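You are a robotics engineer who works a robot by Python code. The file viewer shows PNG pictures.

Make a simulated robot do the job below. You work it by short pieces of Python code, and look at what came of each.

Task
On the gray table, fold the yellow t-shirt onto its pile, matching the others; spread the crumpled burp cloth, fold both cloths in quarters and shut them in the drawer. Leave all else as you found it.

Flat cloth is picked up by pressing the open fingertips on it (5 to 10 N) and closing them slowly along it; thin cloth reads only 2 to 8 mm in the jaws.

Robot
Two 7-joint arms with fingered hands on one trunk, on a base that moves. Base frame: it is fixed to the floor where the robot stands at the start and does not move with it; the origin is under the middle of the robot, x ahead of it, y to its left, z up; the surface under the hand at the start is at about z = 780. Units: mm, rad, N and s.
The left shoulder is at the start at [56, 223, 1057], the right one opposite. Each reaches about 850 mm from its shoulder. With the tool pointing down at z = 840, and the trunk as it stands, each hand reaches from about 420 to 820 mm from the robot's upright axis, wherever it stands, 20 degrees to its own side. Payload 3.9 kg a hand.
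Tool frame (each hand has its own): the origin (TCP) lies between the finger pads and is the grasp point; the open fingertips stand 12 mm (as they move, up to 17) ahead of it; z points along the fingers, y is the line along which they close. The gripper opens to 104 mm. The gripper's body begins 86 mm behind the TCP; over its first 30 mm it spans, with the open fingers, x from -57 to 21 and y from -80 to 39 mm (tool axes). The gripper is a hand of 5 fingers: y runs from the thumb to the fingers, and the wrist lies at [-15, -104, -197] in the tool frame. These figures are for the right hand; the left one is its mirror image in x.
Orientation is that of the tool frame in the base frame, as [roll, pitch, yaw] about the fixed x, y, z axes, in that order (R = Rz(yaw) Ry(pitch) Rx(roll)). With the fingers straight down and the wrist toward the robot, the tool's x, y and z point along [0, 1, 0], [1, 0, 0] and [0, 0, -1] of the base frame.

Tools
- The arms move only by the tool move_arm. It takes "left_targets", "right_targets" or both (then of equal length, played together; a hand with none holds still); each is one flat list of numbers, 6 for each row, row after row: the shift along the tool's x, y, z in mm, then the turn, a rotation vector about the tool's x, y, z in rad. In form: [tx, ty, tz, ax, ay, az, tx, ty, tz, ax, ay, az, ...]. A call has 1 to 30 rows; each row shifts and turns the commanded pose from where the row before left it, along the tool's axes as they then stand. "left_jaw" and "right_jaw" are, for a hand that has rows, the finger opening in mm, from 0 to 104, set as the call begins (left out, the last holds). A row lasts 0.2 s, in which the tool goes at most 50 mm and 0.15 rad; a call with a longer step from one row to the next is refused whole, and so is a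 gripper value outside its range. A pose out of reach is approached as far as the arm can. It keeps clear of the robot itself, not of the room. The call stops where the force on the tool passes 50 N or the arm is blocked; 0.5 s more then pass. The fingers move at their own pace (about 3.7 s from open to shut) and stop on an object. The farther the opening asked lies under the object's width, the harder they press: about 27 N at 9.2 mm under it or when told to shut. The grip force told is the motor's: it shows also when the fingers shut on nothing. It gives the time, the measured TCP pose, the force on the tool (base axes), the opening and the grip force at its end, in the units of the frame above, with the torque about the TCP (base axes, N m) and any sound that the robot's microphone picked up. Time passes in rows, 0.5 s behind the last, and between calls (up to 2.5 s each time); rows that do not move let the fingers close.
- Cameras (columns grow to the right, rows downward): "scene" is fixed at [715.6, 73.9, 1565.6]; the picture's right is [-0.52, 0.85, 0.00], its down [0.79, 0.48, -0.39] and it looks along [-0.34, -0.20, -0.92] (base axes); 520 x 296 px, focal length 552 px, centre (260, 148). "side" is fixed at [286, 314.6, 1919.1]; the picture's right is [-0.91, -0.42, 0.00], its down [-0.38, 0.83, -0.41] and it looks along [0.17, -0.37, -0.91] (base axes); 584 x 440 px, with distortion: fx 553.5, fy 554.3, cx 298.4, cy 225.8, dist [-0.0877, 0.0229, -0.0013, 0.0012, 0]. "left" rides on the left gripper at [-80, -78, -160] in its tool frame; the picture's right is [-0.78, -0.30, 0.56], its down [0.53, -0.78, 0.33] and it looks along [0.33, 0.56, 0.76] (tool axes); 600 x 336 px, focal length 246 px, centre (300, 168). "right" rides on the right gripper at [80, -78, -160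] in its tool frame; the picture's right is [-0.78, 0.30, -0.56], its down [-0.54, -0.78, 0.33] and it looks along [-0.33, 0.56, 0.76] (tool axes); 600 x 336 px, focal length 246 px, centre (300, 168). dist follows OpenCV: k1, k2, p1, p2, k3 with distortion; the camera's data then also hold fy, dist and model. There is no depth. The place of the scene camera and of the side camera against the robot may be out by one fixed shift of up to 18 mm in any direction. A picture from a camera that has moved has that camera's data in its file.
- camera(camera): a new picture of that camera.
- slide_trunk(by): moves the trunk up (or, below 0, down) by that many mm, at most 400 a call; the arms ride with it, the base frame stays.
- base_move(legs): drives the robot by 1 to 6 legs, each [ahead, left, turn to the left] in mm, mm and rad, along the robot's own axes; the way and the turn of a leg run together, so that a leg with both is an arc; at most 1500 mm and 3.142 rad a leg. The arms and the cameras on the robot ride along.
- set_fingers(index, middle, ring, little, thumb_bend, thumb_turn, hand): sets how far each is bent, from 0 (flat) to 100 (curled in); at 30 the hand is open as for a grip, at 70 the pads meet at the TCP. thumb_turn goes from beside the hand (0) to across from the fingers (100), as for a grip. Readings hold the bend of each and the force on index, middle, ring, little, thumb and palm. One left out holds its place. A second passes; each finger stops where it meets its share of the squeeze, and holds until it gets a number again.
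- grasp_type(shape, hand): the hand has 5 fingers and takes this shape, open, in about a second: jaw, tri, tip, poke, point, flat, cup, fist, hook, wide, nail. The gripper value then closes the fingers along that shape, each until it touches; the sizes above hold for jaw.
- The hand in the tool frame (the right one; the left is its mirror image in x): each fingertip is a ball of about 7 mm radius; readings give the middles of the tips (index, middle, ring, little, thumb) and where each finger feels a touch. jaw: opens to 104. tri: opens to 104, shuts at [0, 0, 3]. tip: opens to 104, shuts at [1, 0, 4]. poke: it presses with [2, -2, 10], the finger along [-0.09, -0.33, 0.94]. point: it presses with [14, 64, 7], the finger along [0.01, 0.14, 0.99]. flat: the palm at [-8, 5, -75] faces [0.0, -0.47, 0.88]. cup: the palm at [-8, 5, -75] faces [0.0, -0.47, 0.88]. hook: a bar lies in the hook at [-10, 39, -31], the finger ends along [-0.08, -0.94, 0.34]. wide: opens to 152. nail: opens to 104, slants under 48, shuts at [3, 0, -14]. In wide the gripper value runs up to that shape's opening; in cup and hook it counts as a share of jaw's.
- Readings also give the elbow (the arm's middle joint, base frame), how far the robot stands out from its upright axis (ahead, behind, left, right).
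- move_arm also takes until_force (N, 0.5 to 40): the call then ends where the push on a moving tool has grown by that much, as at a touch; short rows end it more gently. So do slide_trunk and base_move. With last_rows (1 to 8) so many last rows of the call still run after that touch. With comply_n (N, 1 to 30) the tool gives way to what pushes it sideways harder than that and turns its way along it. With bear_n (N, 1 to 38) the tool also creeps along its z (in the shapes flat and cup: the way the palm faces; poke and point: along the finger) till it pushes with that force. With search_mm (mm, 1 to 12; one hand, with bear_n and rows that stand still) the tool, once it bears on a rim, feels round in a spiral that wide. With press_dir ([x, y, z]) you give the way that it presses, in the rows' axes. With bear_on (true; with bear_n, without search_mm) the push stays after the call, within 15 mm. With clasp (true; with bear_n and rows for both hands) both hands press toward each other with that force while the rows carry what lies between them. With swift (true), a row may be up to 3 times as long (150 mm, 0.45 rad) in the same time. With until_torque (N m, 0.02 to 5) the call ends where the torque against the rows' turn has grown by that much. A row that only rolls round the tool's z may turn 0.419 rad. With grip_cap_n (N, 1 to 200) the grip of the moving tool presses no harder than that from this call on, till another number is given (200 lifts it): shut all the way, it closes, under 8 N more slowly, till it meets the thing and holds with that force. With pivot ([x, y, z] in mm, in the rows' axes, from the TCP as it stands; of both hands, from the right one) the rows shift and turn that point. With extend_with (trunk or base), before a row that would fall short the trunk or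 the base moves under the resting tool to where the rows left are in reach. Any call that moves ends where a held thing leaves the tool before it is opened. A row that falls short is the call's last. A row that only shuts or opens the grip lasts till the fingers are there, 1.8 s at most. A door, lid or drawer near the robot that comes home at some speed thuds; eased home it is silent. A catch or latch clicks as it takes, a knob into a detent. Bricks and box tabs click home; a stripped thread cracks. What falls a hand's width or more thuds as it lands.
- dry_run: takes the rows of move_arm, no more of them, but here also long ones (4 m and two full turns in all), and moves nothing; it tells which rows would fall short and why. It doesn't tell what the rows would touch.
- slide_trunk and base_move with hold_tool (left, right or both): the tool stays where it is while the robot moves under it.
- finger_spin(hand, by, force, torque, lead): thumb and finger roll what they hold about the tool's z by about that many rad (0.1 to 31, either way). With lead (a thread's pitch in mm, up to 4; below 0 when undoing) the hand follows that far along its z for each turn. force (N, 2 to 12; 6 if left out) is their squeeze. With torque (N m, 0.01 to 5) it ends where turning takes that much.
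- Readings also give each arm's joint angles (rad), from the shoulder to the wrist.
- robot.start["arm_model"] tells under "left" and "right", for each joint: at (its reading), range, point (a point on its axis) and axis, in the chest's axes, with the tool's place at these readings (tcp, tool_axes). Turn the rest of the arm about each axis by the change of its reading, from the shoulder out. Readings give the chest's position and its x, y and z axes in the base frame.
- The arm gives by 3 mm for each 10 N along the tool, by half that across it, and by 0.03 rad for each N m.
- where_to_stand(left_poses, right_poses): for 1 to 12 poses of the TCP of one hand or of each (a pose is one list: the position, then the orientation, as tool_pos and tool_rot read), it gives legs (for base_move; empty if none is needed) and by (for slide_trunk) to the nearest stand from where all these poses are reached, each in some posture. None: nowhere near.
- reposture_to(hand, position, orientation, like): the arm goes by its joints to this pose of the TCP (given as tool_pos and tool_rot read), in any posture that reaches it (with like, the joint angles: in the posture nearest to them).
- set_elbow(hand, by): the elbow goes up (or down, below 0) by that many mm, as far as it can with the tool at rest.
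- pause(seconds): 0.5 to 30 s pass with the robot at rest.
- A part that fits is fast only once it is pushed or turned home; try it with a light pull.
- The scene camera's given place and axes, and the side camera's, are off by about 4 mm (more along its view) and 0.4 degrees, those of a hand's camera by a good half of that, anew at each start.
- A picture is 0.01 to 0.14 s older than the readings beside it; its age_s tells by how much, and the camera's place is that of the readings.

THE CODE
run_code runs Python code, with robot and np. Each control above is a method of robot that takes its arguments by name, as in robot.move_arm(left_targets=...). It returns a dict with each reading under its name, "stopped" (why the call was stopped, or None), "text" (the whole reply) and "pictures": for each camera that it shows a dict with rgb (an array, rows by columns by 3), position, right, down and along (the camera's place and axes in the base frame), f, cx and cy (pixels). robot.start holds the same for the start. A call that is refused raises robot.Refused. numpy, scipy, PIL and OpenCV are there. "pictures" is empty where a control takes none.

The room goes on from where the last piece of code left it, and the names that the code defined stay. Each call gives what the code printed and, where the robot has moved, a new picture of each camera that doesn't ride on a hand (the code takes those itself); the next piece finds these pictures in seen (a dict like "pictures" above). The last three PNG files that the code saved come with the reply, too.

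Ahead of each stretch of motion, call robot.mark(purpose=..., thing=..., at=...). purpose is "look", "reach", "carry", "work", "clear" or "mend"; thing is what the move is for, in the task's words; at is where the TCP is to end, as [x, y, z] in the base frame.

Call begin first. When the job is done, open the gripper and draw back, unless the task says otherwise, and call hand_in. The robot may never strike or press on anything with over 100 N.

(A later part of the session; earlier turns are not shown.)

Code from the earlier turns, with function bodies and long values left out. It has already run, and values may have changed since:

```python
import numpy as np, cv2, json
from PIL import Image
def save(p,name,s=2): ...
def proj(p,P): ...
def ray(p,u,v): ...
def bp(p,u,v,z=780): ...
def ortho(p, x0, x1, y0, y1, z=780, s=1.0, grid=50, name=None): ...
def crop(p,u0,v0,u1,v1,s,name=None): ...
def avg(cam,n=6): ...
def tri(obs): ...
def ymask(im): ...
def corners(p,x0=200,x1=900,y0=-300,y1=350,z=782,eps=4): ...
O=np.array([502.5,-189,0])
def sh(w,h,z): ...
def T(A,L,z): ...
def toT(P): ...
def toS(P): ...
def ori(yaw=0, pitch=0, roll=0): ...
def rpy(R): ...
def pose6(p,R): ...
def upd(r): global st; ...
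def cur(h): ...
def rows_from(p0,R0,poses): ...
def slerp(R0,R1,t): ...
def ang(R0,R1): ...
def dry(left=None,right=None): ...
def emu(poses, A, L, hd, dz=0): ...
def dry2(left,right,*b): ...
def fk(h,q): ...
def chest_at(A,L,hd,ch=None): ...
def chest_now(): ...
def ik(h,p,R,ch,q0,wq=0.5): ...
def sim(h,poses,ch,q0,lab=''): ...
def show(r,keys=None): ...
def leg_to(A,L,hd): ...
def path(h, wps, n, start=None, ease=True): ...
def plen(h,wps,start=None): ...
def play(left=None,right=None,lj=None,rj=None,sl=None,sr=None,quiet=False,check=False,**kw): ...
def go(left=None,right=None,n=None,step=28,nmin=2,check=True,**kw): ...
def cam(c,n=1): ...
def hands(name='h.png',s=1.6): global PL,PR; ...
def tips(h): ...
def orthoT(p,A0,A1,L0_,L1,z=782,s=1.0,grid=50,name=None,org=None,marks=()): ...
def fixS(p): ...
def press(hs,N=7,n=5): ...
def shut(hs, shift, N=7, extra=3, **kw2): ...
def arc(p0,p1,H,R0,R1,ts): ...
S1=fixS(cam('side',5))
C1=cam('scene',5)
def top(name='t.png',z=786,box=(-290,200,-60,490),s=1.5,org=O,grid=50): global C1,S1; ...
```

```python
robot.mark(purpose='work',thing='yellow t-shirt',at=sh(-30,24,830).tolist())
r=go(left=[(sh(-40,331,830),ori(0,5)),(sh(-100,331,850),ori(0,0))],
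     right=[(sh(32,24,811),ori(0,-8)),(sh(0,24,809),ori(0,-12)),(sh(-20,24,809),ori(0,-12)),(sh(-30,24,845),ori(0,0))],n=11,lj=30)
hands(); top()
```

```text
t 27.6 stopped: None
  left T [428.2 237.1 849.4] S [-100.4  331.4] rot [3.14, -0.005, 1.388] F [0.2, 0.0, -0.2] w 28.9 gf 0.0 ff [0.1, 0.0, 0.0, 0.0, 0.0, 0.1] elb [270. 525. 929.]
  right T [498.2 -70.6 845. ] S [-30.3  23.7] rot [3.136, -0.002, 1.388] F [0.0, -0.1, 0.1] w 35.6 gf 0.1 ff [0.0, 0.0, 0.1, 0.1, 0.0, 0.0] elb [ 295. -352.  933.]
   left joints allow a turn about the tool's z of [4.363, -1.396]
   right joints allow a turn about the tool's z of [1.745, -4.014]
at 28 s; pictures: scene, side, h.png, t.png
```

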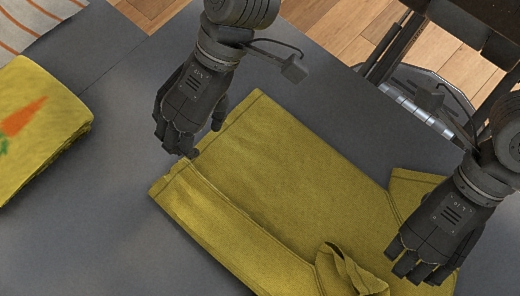

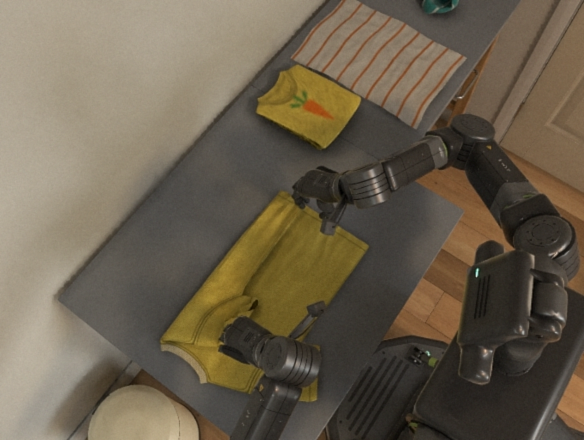

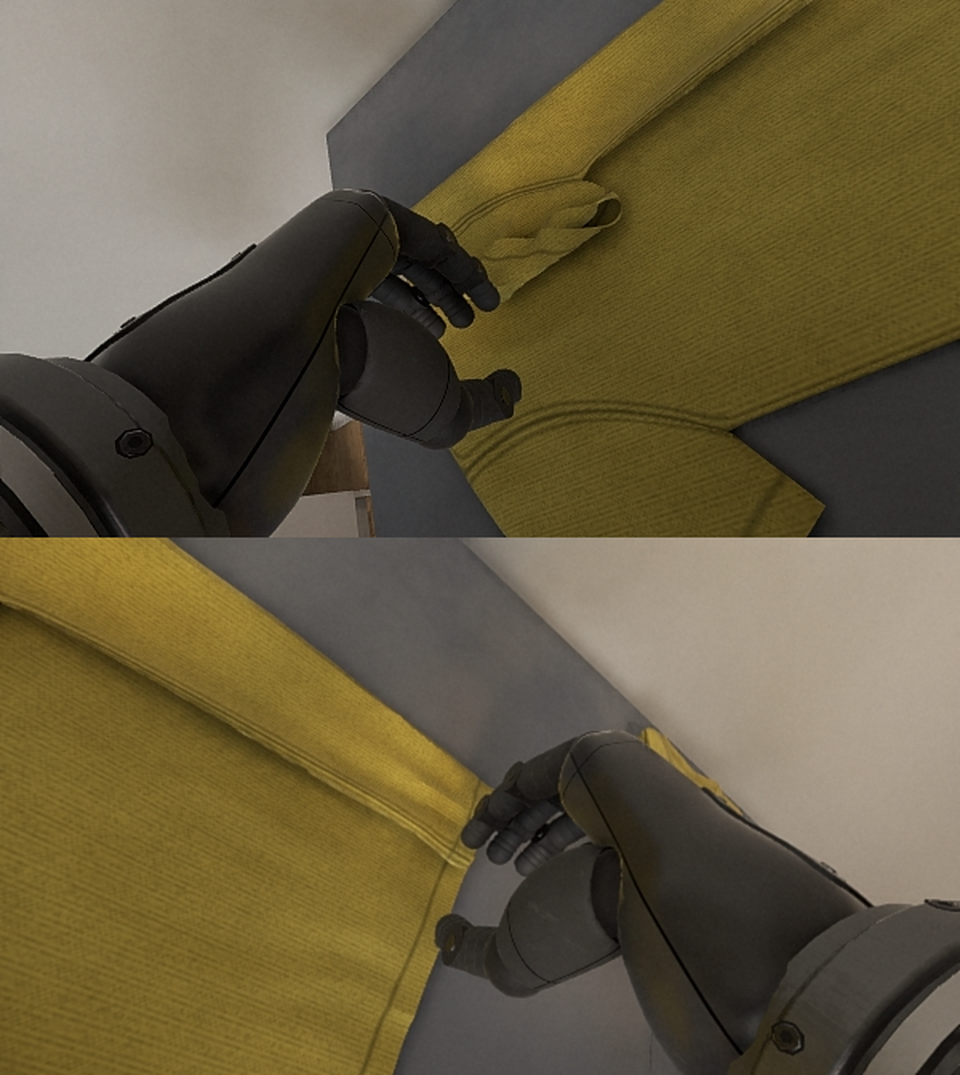

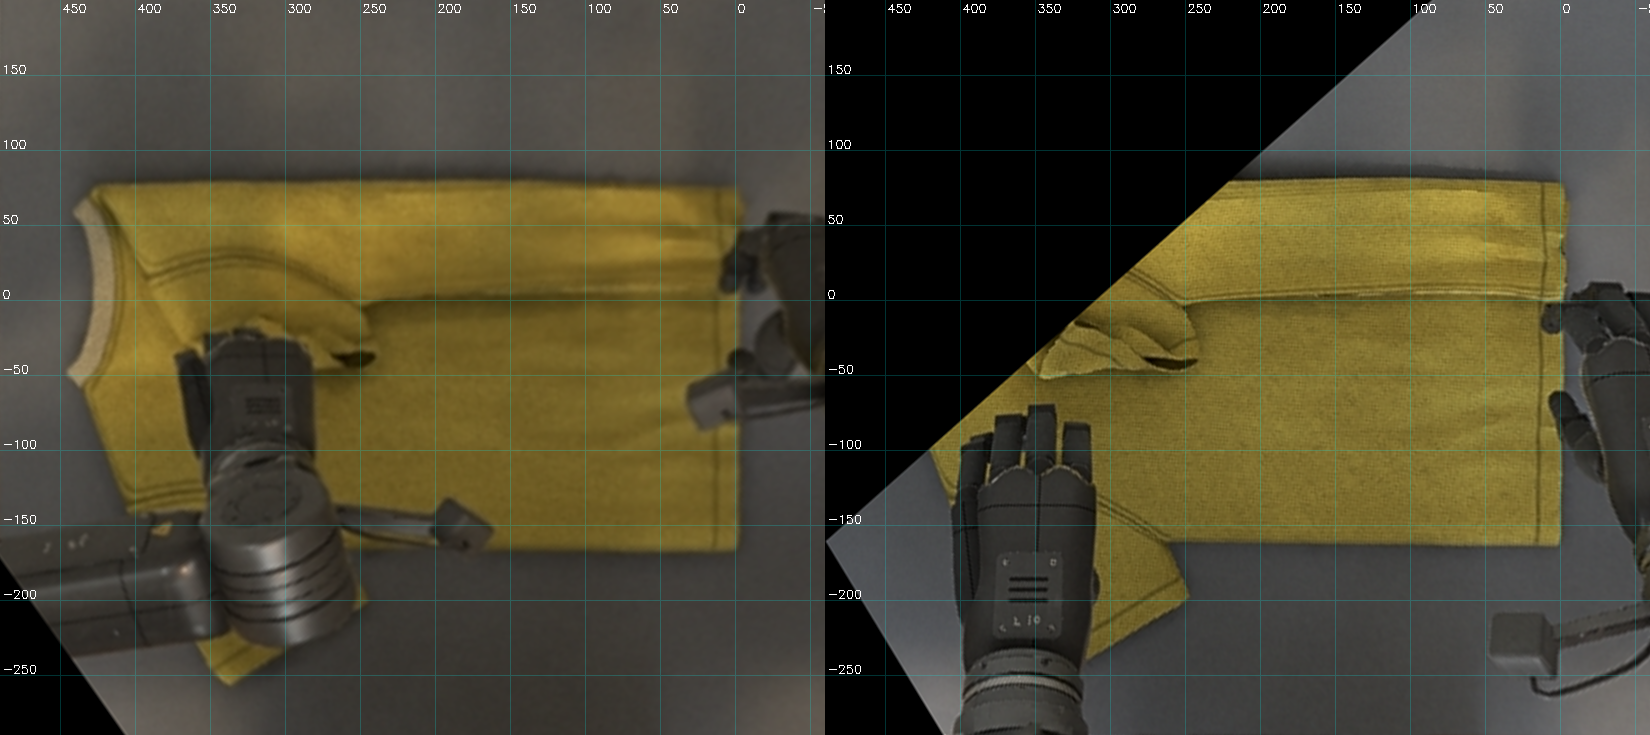

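```python
robot.mark(purpose='reach',thing='yellow t-shirt',at=sh(-226,335,797).tolist())
r=robot.base_move(legs=[[-122,0,0]]); show(r); print(r['robot x, y, heading'],toT(r['chest position']))
r=go(left=[(sh(-226,335,810),ori())],right=[(sh(-140,19,810),ori())],n=4,rj=22)
hands()
a=orthoT(PL,-300,-140,240,400,s=3.5,grid=20,org=O,marks=tips('left')); b=orthoT(PR,-220,-60,-50,110,s=3.5,grid=20,org=O,marks=tips('right'))
Image.fromarray(np.hstack([a,b])).save('a.png')
```

```text
t 29.3 stopped: None
  left T [304.1 236.8 850.3] S [-224.4  331.1] rot [3.138, -0.004, 1.388] F [-0.1, -0.1, -0.2] w 28.9 gf 0.3 ff [0.0, 0.1, 0.1, 0.0, 0.1, 0.0] elb [146. 524. 930.]
  right T [374.2 -71.  845.9] S [-154.3   23.3] rot [3.135, -0.002, 1.388] F [-0.5, 0.1, -0.3] w 35.6 gf 0.0 ff [0.1, 0.0, 0.0, 0.0, 0.0, 0.0] elb [ 172. -353.  933.]
[-94.2, 90.8, -0.181] [ -92.66193138   75.78269243 1062.9       ]
t 30.5 stopped: None
  left T [303.1 241.1 809.5] S [-225.4  335.3] rot [3.14, -0.005, 1.388] F [0.0, -0.2, 0.0] w 28.9 gf 0.0 ff [0.1, 0.0, 0.1, 0.0, 0.1, 0.1] elb [124. 534. 914.]
  right T [389.3 -76.  809.9] S [-139.3   18.2] rot [3.14, -0.002, 1.387] F [-0.6, 0.2, -0.1] w 22.1 gf 0.1 ff [0.0, 0.0, 0.1, 0.1, 0.0, 0.0] elb [ 161. -355.  920.]
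   left joints allow a turn about the tool's z of [4.363, -1.396]
   right joints allow a turn about the tool's z of [1.745, -4.014]
at 31 s; pictures: scene, side, h.png, a.png
```

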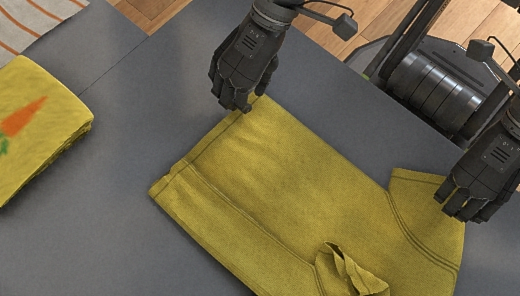

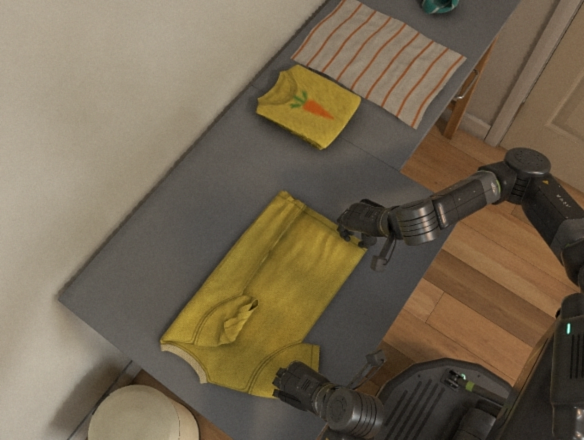

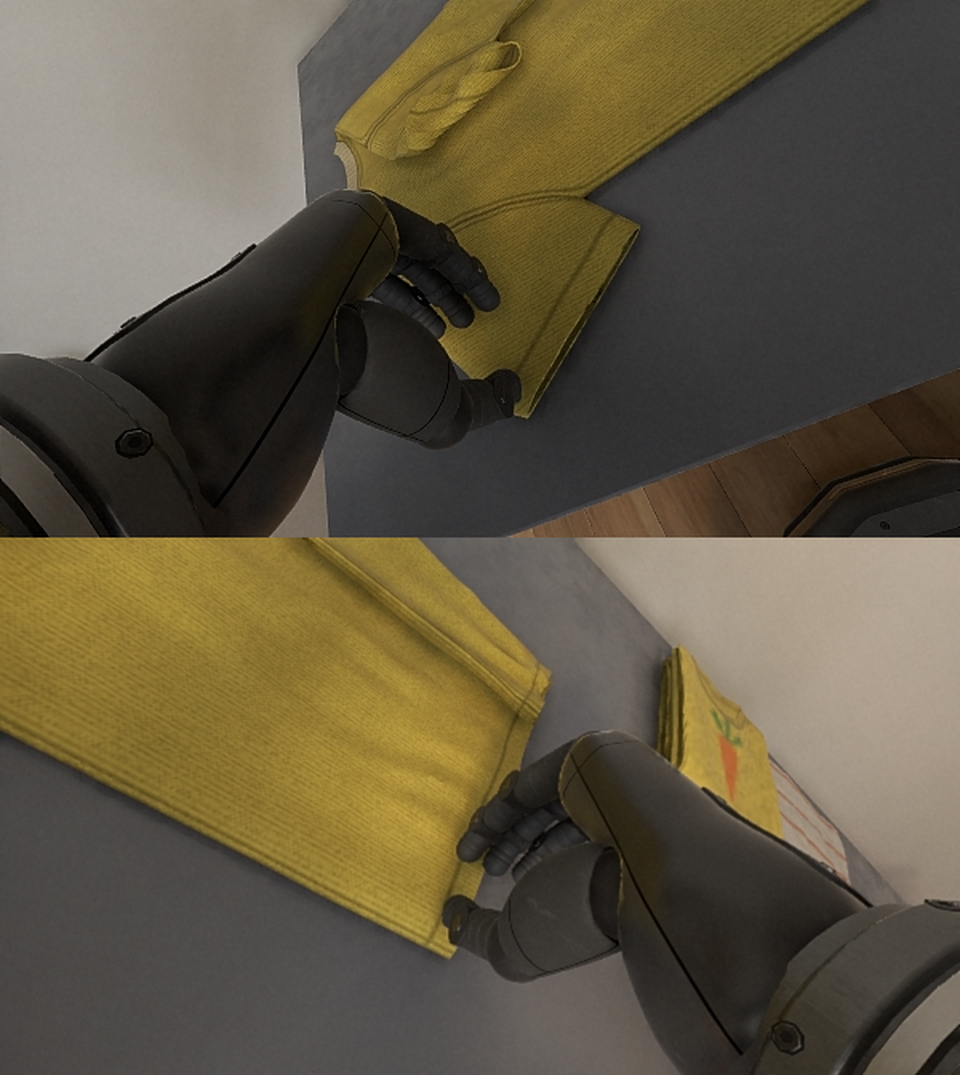

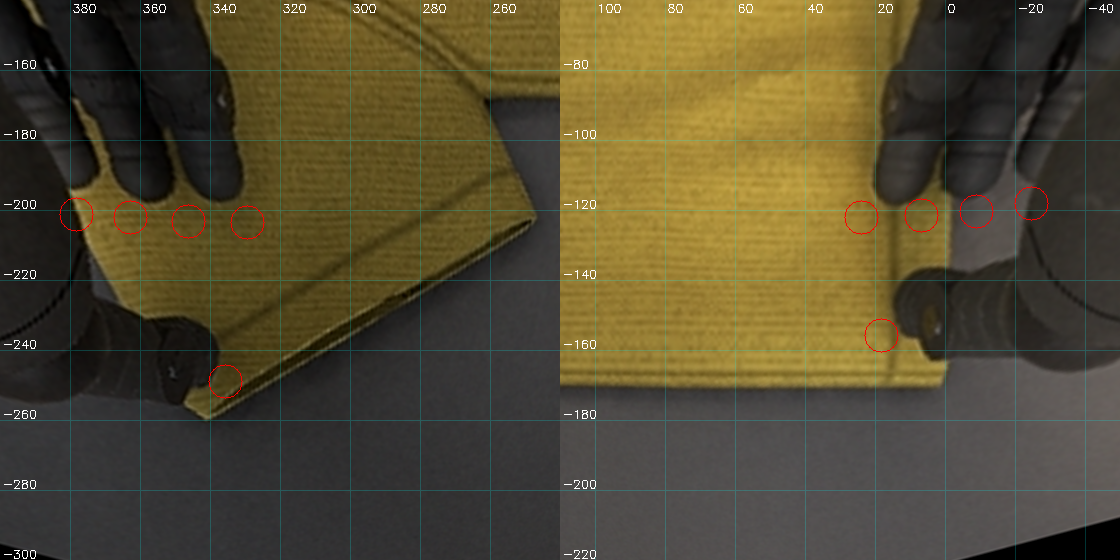

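```python
r=go(left=[(sh(-226,337,796),ori())],right=[(sh(-146,21,796),ori())],n=2,quiet=True)
r=press(['left','right'],n=4)
r=shut(['left','right'],{'left':12,'right':9})
robot.mark(purpose='work',thing='yellow t-shirt',at=sh(8,335,808).tolist())
r=go(left=[(sh(-203,337,832),ori(0,-3)),(sh(-172,337,872),ori(0,-8)),(sh(-130,337,898),ori(0,-13)),(sh(-85,336,908),ori(0,-18))],
     right=[(sh(-134,21,808),ori(0,-3)),(sh(-124,21,823),ori(0,-8)),(sh(-108,20,833),ori(0,-13)),(sh(-92,20,837),ori(0,-18))],n=9)
hands()
```

```text
t 32.8 stopped: None
  left T [302.8 242.3 793.3] S [-225.7  336.6] rot [3.14, 0.003, 1.388] F [0.7, 0.1, 7.7] w 30.4 gf 0.1 ff [0.1, 0.0, 0.0, 0.0, 0.1, 0.1] elb [114. 537. 908.]
  right T [382.5 -72.2 793.1] S [-146.1   22.1] rot [3.136, 0.004, 1.388] F [-0.6, -0.2, 7.1] w 23.9 gf 0.0 ff [0.1, 0.1, 0.0, 0.1, 0.1, 0.1] elb [ 156. -353.  911.]
   left_mean force [0.41, -0.13, 5.32]
   right_mean force [-0.27, 0.06, 4.78]
   left joints allow a turn about the tool's z of [4.363, -1.396]
   right joints allow a turn about the tool's z of [1.745, -4.014]
t 35.0 stopped: None
  left T [314.4 242.8 793.4] S [-214.1  337. ] rot [-3.136, 0.002, 1.389] F [-0.7, 0.1, 5.7] w 0.0 gf 27.2 ff [0.0, 0.1, 0.0, 0.0, 0.0, 0.0] elb [119. 535. 909.]
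  right T [391.1 -71.3 793.8] S [-137.4   22.9] rot [3.14, 0.003, 1.389] F [-0.4, 1.3, 6.0] w 0.0 gf 27.0 ff [0.1, 0.0, 0.0, 0.1, 0.1, 0.0] elb [ 160. -350.  912.]
   left_mean force [-0.72, -0.39, 6.94]
   right_mean force [-0.06, 0.74, 6.19]
   left joints allow a turn about the tool's z of [4.363, -1.571]
   right joints allow a turn about the tool's z of [1.745, -4.014]
t 37.3 stopped: None
  left T [443.3 241.2 905.8] S [-85.3 335.5] rot [-2.831, 0.0, 1.384] F [0.1, -0.1, -0.2] w 0.0 gf 26.8 ff [0.1, 0.0, 0.0, 0.0, 0.1, 0.0] elb [ 221.  467. 1003.]
  right T [436.5 -75.6 833.2] S [-92.   18.6] rot [-2.822, -0.003, 1.39] F [-0.1, -0.3, -0.2] w 0.0 gf 27.1 ff [0.0, 0.0, 0.0, 0.0, 0.0, 0.0] elb [ 213. -307.  948.]
   left joints allow a turn about the tool's z of [1.92, -1.92]
   right joints allow a turn about the tool's z of [1.92, -2.094]
at 37 s; pictures: scene, side, h.png
```

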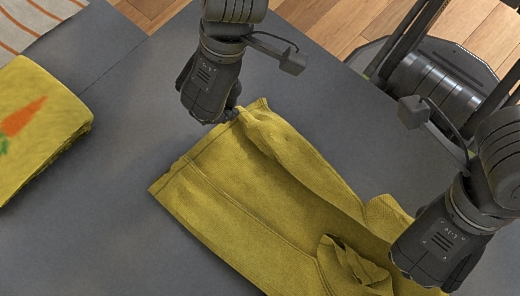

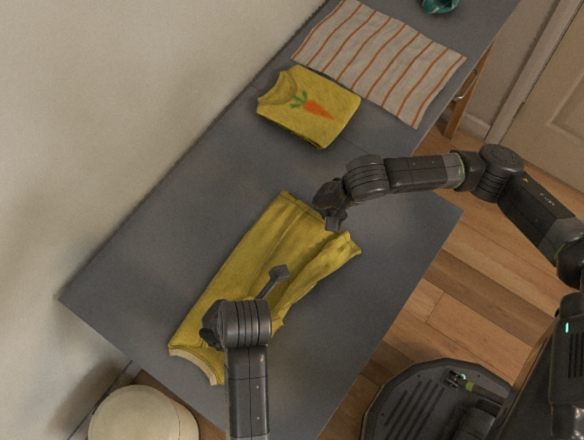

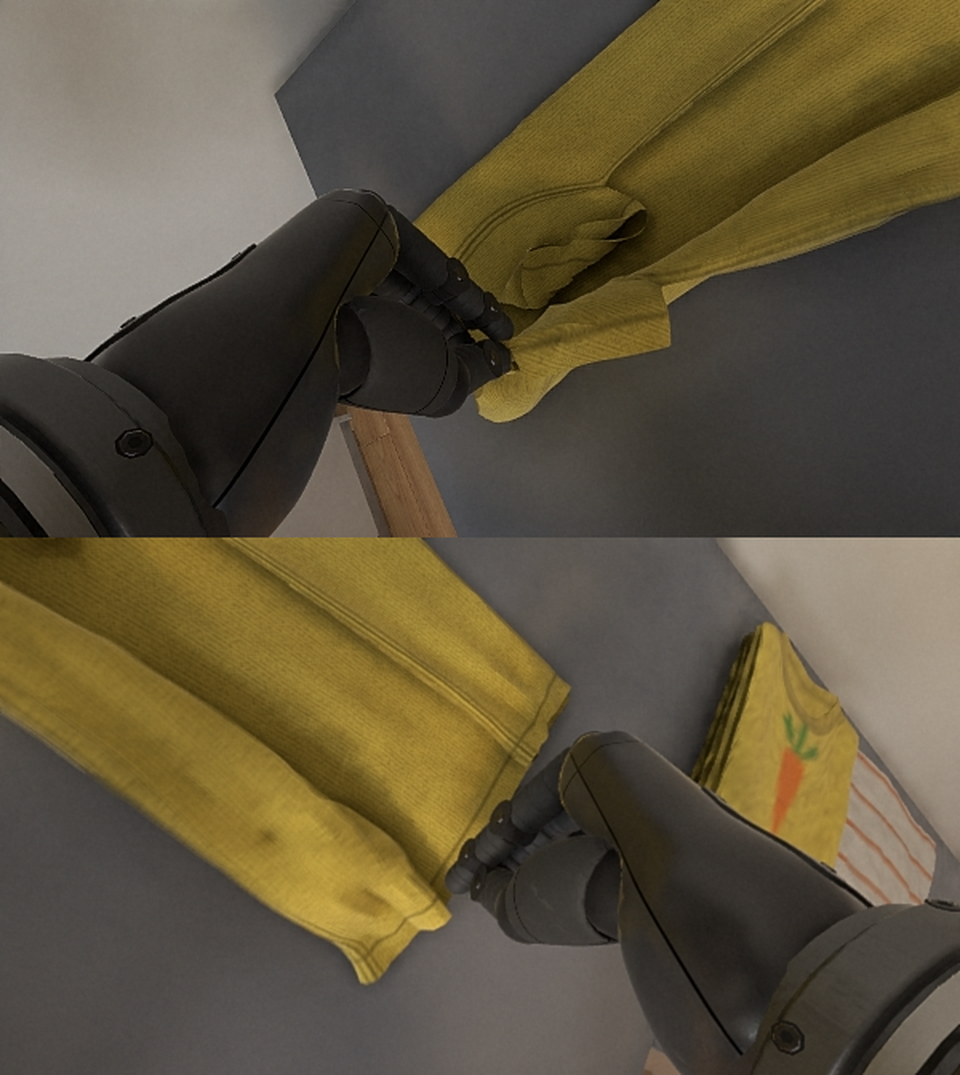

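```python
top()
orthoT(PR,-200,0,-50,150,s=4,grid=20,org=O,z=784,name='a.png'); crop(C1,190,70,400,240,5,'b.png')
```

```text
at 40 s; pictures: t.png, a.png, b.png
```

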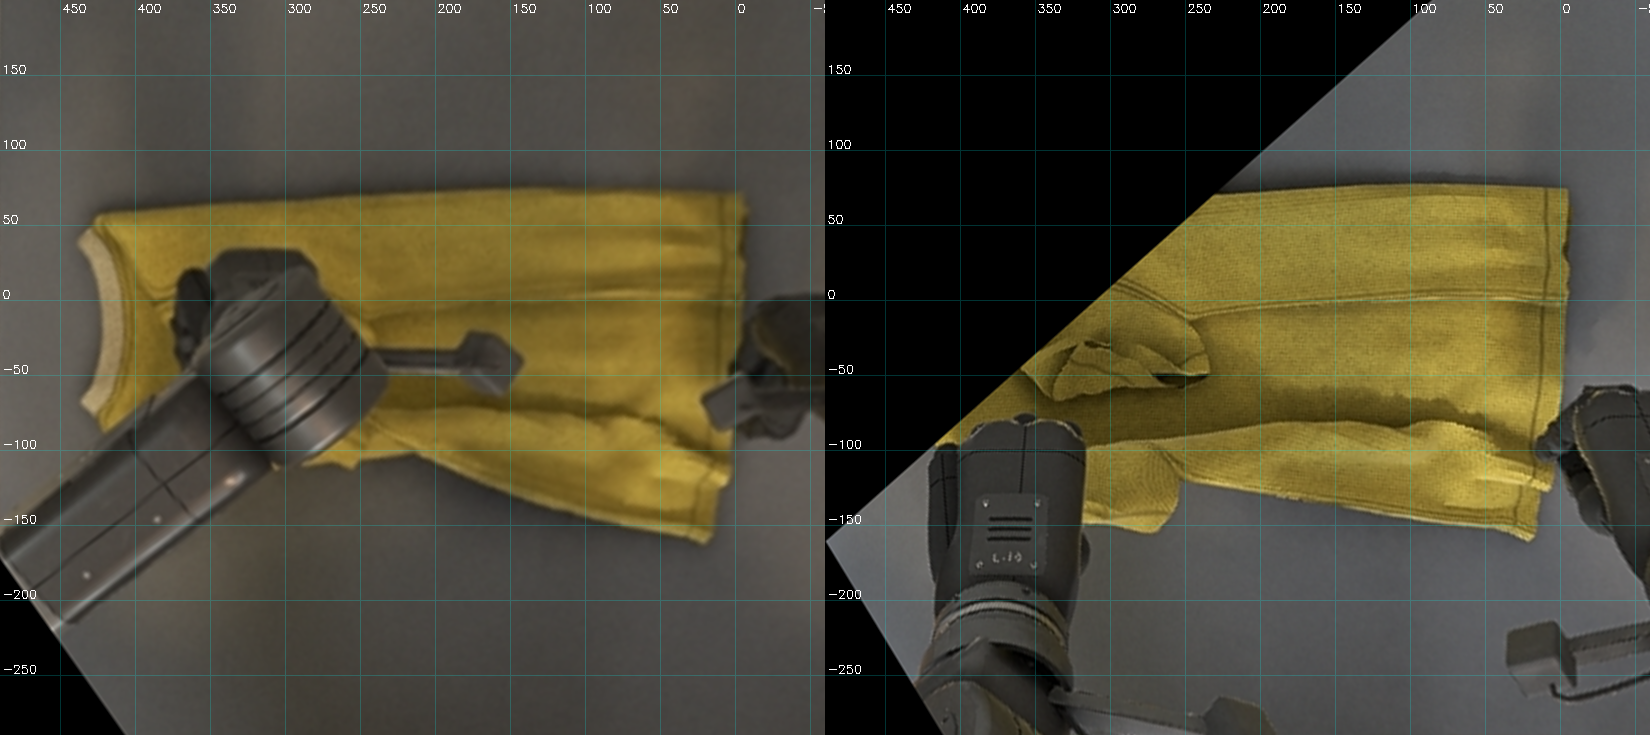

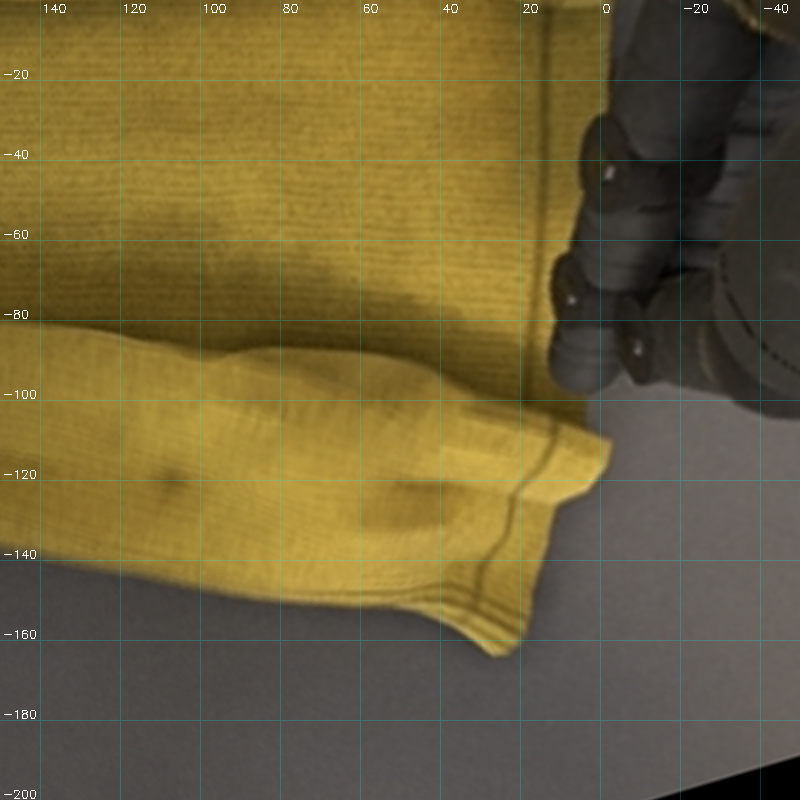

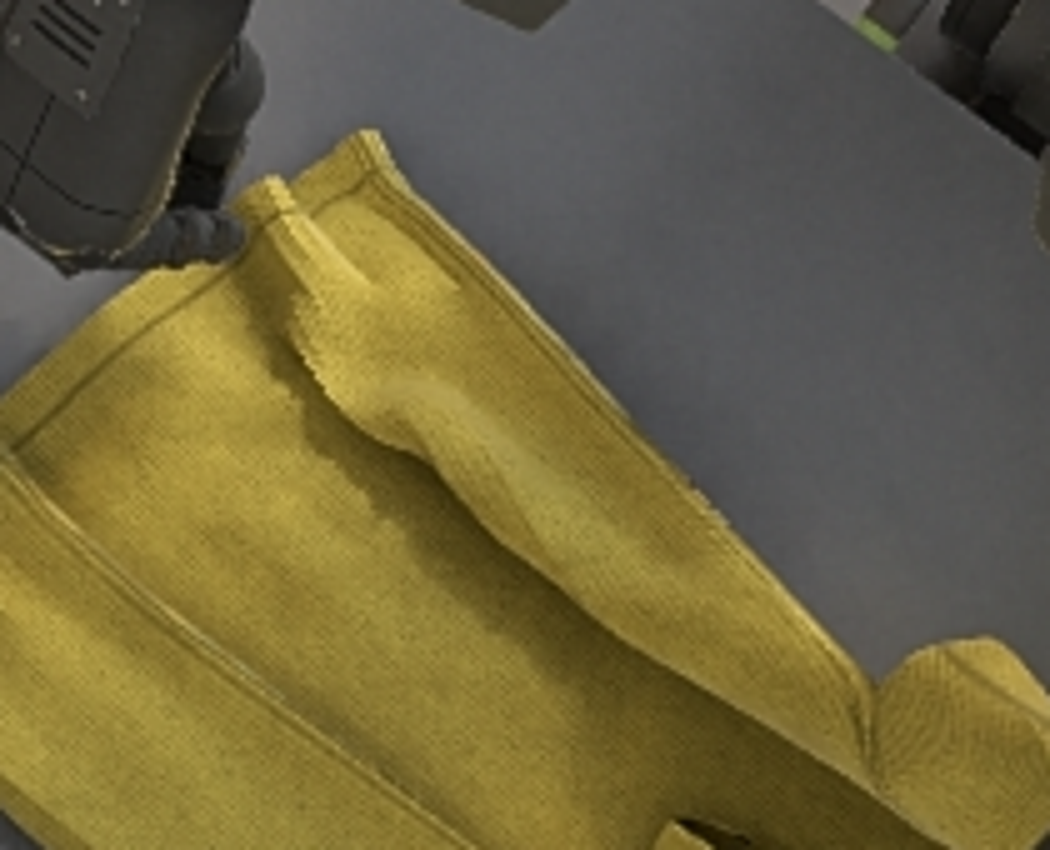

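```python
X,e=tri([(C1,263,96),(PR,230,278)]); print(toS(X),e)
X,e=tri([(C1,244,105.5),(PR,280,238)]); print(toS(X),e)
robot.mark(purpose='mend',thing='yellow t-shirt',at=sh(-130,38,794).tolist())
r=go(right=[(sh(-126,36,828),ori(0,-3)),(sh(-129,38,812),ori())],n=7,rj=36)
hands(); orthoT(PR,-200,0,-50,150,s=4,grid=20,org=O,z=786,name='a.png',marks=tips('right'))
```

```text
[-164.80767414   15.62787715  770.6       ] [[1.5, 1.1], [3.1, 1.1]]
[-112.85795062   17.93357137  822.4       ] [[-0.9, -1.2], [-2.3, -1.8]]
t 41.7 stopped: None
  left T [443.1 241.4 905.6] S [-85.4 335.7] rot [-2.833, 0.002, 1.386] F [-0.1, -0.1, -0.2] w 0.0 gf 27.1 ff [0.0, 0.0, 0.0, 0.0, 0.0, 0.1] elb [ 221.  467. 1003.]
  right T [399.8 -56.1 811.9] S [-128.7   38.2] rot [3.136, 0.002, 1.384] F [-0.1, 0.0, 0.1] w 35.9 gf 0.0 ff [0.1, 0.0, 0.0, 0.0, 0.0, 0.1] elb [ 177. -334.  916.]
   right joints allow a turn about the tool's z of [1.92, -3.84]
at 42 s; pictures: scene, side, h.png, a.png
```

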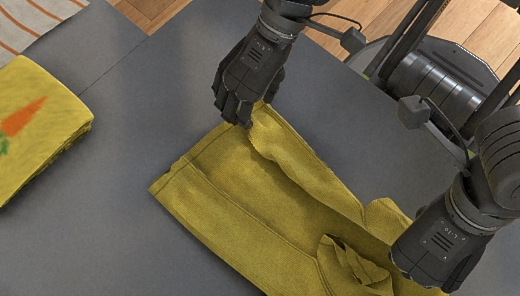

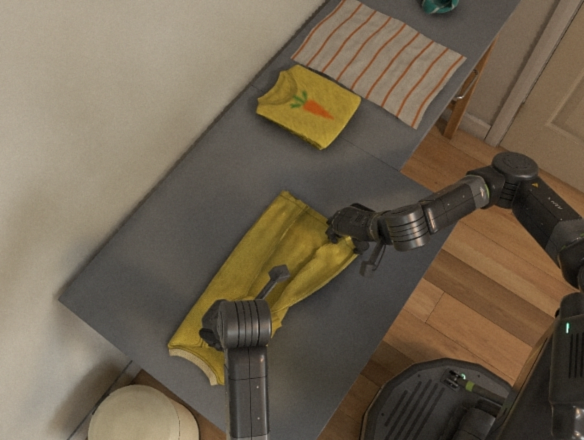

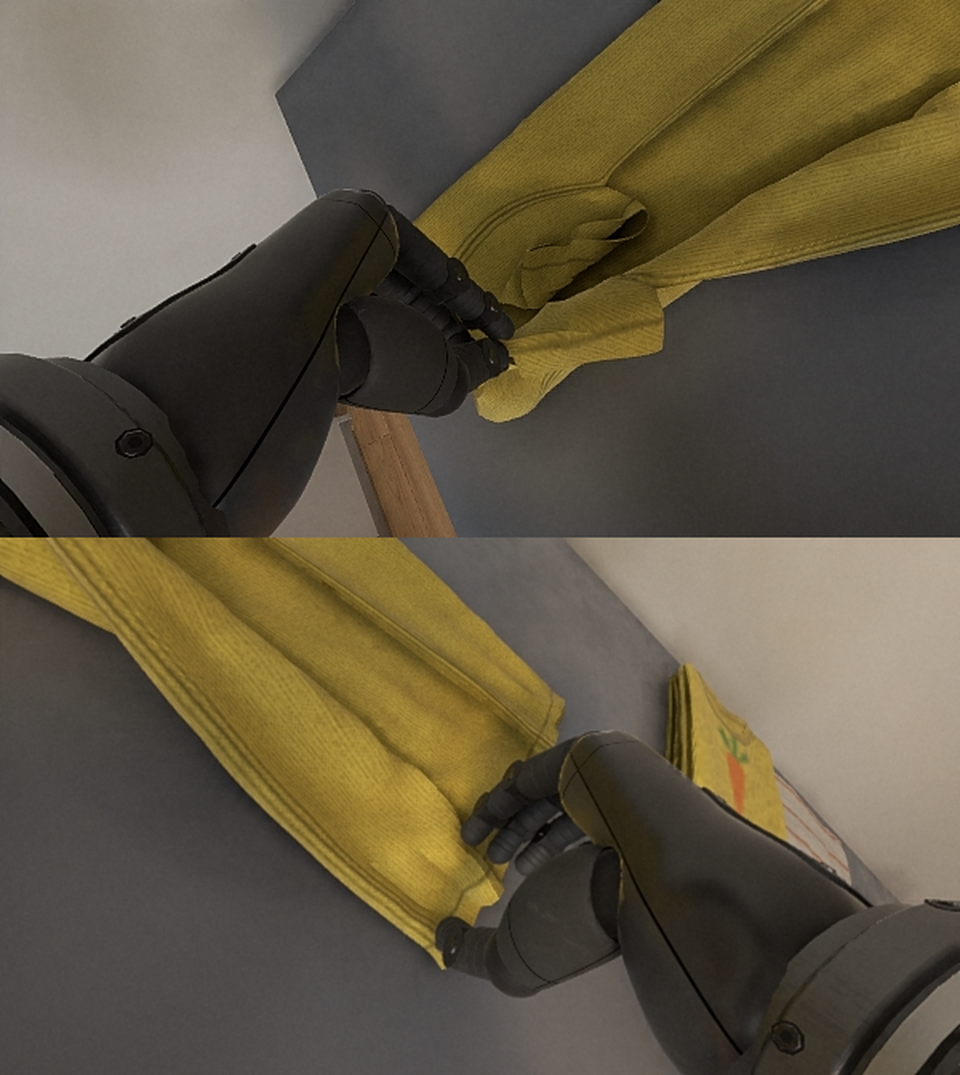

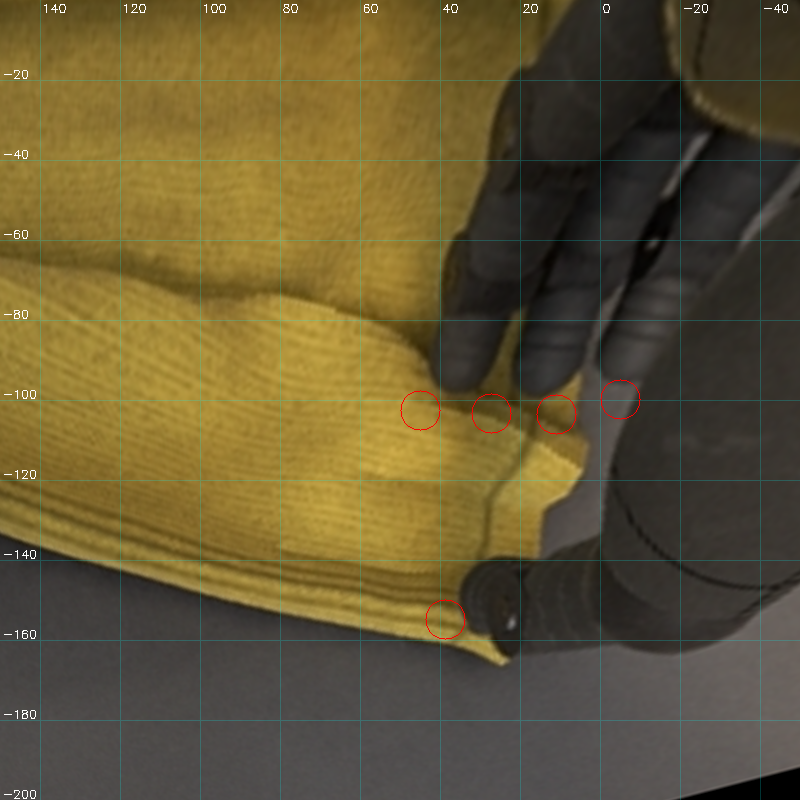

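```python
r=go(right=[(sh(-133,38,796),ori())],n=2,quiet=True)
r=press(['right'],n=4,N=8)
r=shut(['right'],{'right':9},N=8)
r=go(right=[(sh(-121,36,810),ori(0,-4)),(sh(-110,30,823),ori(0,-11)),(sh(-96,24,829),ori(0,-18))],n=6)
hands(); top()
```

```text
t 43.7 stopped: None
  left T [442.7 241.5 905.5] S [-85.8 335.8] rot [-2.833, 0.002, 1.386] F [0.2, -0.1, -0.2] w 0.0 gf 27.1 ff [0.1, 0.0, 0.0, 0.0, 0.0, 0.0] elb [ 221.  467. 1003.]
  right T [396.1 -55.7 793.2] S [-132.5   38.6] rot [3.135, -0.002, 1.384] F [-0.3, -0.4, 8.6] w 36.7 gf 0.1 ff [0.1, 0.0, 0.0, 0.1, 0.1, 0.1] elb [ 170. -338.  910.]
   left_mean force [0.1, -0.16, -0.16]
   right_mean force [0.14, -0.34, 5.06]
   right joints allow a turn about the tool's z of [1.745, -4.014]
t 46.3 stopped: None
  left T [442.7 241.5 905.8] S [-85.8 335.8] rot [-2.833, 0.002, 1.386] F [-0.1, -0.1, -0.1] w 0.0 gf 27.6 ff [0.1, 0.0, 0.0, 0.0, 0.0, 0.0] elb [ 221.  467. 1003.]
  right T [405.  -56.2 793.8] S [-123.5   38. ] rot [3.14, -0.003, 1.384] F [-1.2, 0.4, 8.1] w 0.0 gf 26.5 ff [0.0, 0.0, 0.1, 0.0, 0.1, 0.1] elb [ 173. -335.  911.]
   left_mean force [0.1, -0.17, -0.17]
   right_mean force [-0.42, 0.37, 8.08]
   right joints allow a turn about the tool's z of [1.92, -3.84]
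t 48.6 stopped: None
  left T [443.1 241.5 905.6] S [-85.4 335.8] rot [-2.833, 0.002, 1.386] F [0.0, -0.3, 0.0] w 0.0 gf 26.8 ff [0.0, 0.0, 0.1, 0.0, 0.0, 0.0] elb [ 221.  467. 1003.]
  right T [432.2 -71.  824.4] S [-96.3  23.2] rot [-2.824, 0.0, 1.393] F [0.0, 0.0, -0.2] w 0.0 gf 27.0 ff [0.1, 0.0, 0.0, 0.0, 0.0, 0.0] elb [ 210. -307.  943.]
   right joints allow a turn about the tool's z of [2.094, -2.094]
at 49 s; pictures: scene, side, h.png, t.png
```

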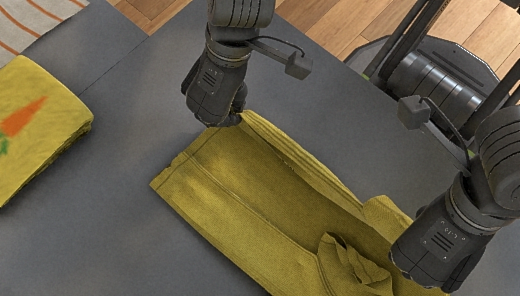

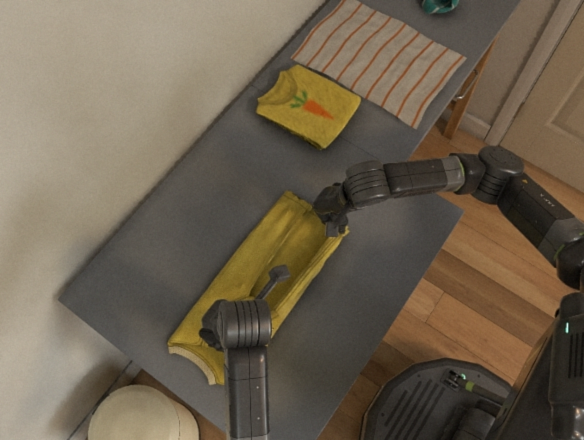

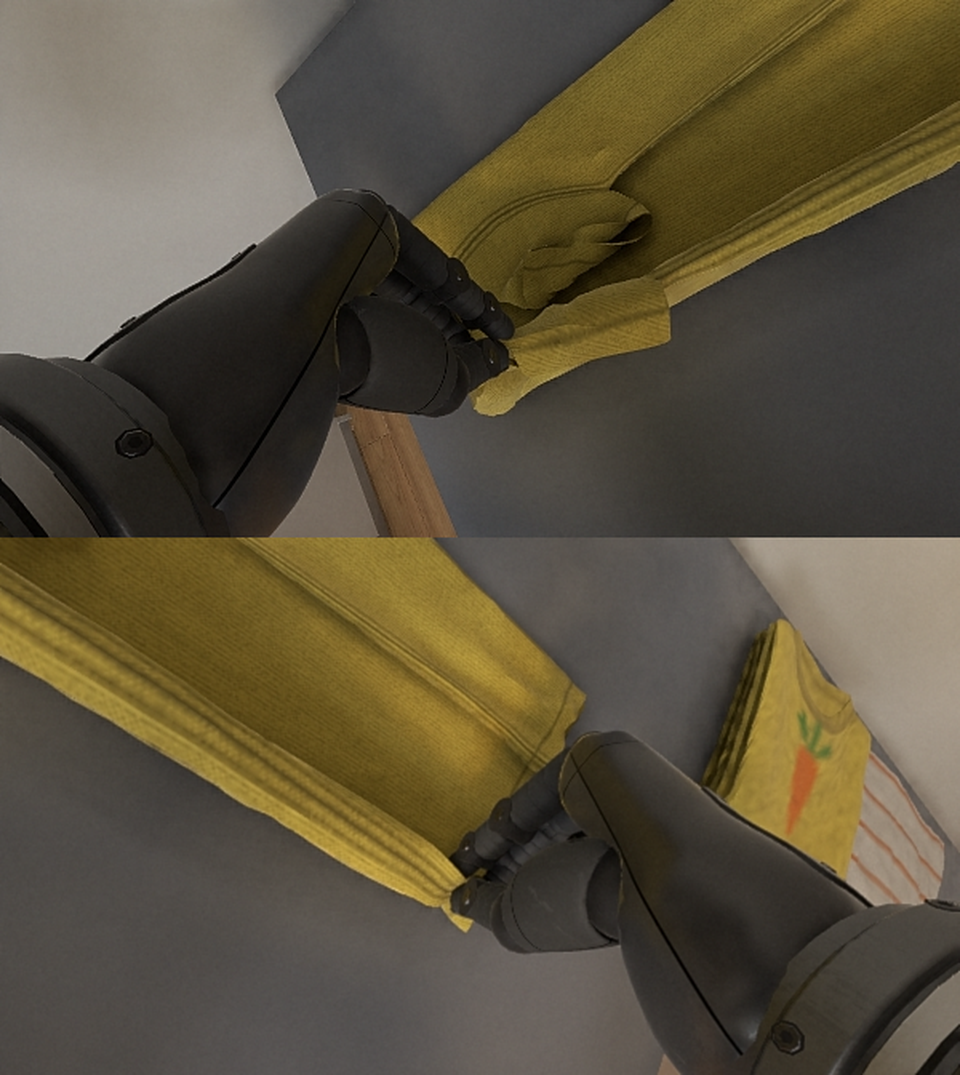

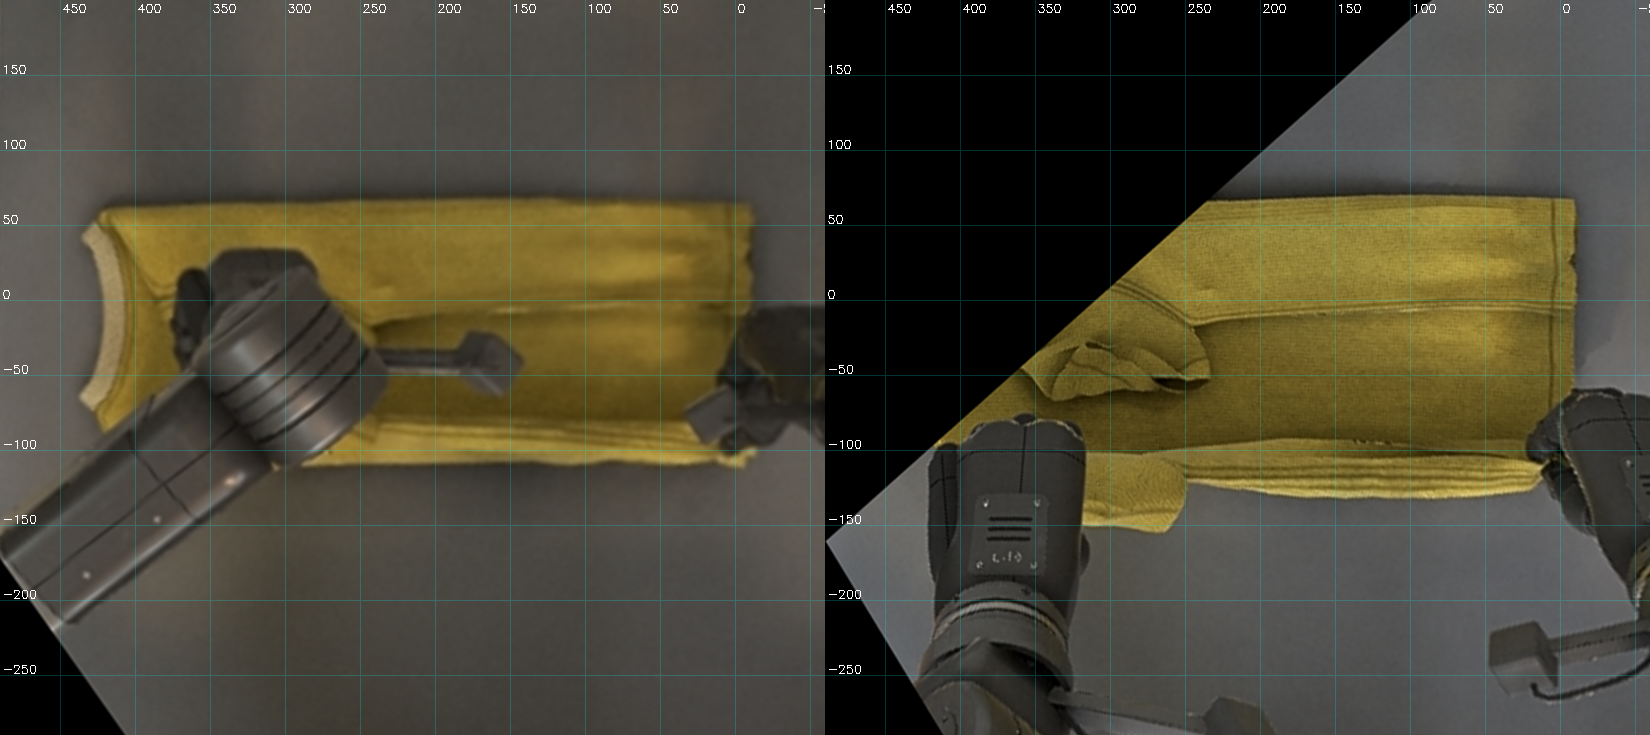

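```python
robot.mark(purpose='work',thing='yellow t-shirt',at=sh(-3,334,812).tolist())
r=go(left=[(sh(-50,335,888),ori(0,-23)),(sh(-20,335,852),ori(0,-27)),(sh(-4,334,814),ori(0,-30))],
     right=[(sh(-88,23,820),ori(0,-25)),(sh(-80,23,805),ori(0,-30))],n=8)
hands(); top()
```

```text
t 50.9 stopped: None
  left T [524.3 240.  813.4] S [ -4.3 334.2] rot [-2.62, 0.003, 1.384] F [0.4, -0.1, 0.3] w 0.0 gf 26.2 ff [0.1, 0.0, 0.0, 0.0, 0.0, 0.0] elb [257. 381. 994.]
  right T [448.5 -71.4 805. ] S [-80.   22.9] rot [-2.618, 0.005, 1.388] F [-0.4, 0.3, 0.2] w 0.0 gf 26.5 ff [0.0, 0.0, 0.0, 0.1, 0.0, 0.1] elb [ 231. -274.  949.]
   left joints allow a turn about the tool's z of [0.873, -0.873]
   right joints allow a turn about the tool's z of [1.571, -1.571]
at 51 s; pictures: scene, side, h.png, t.png
```

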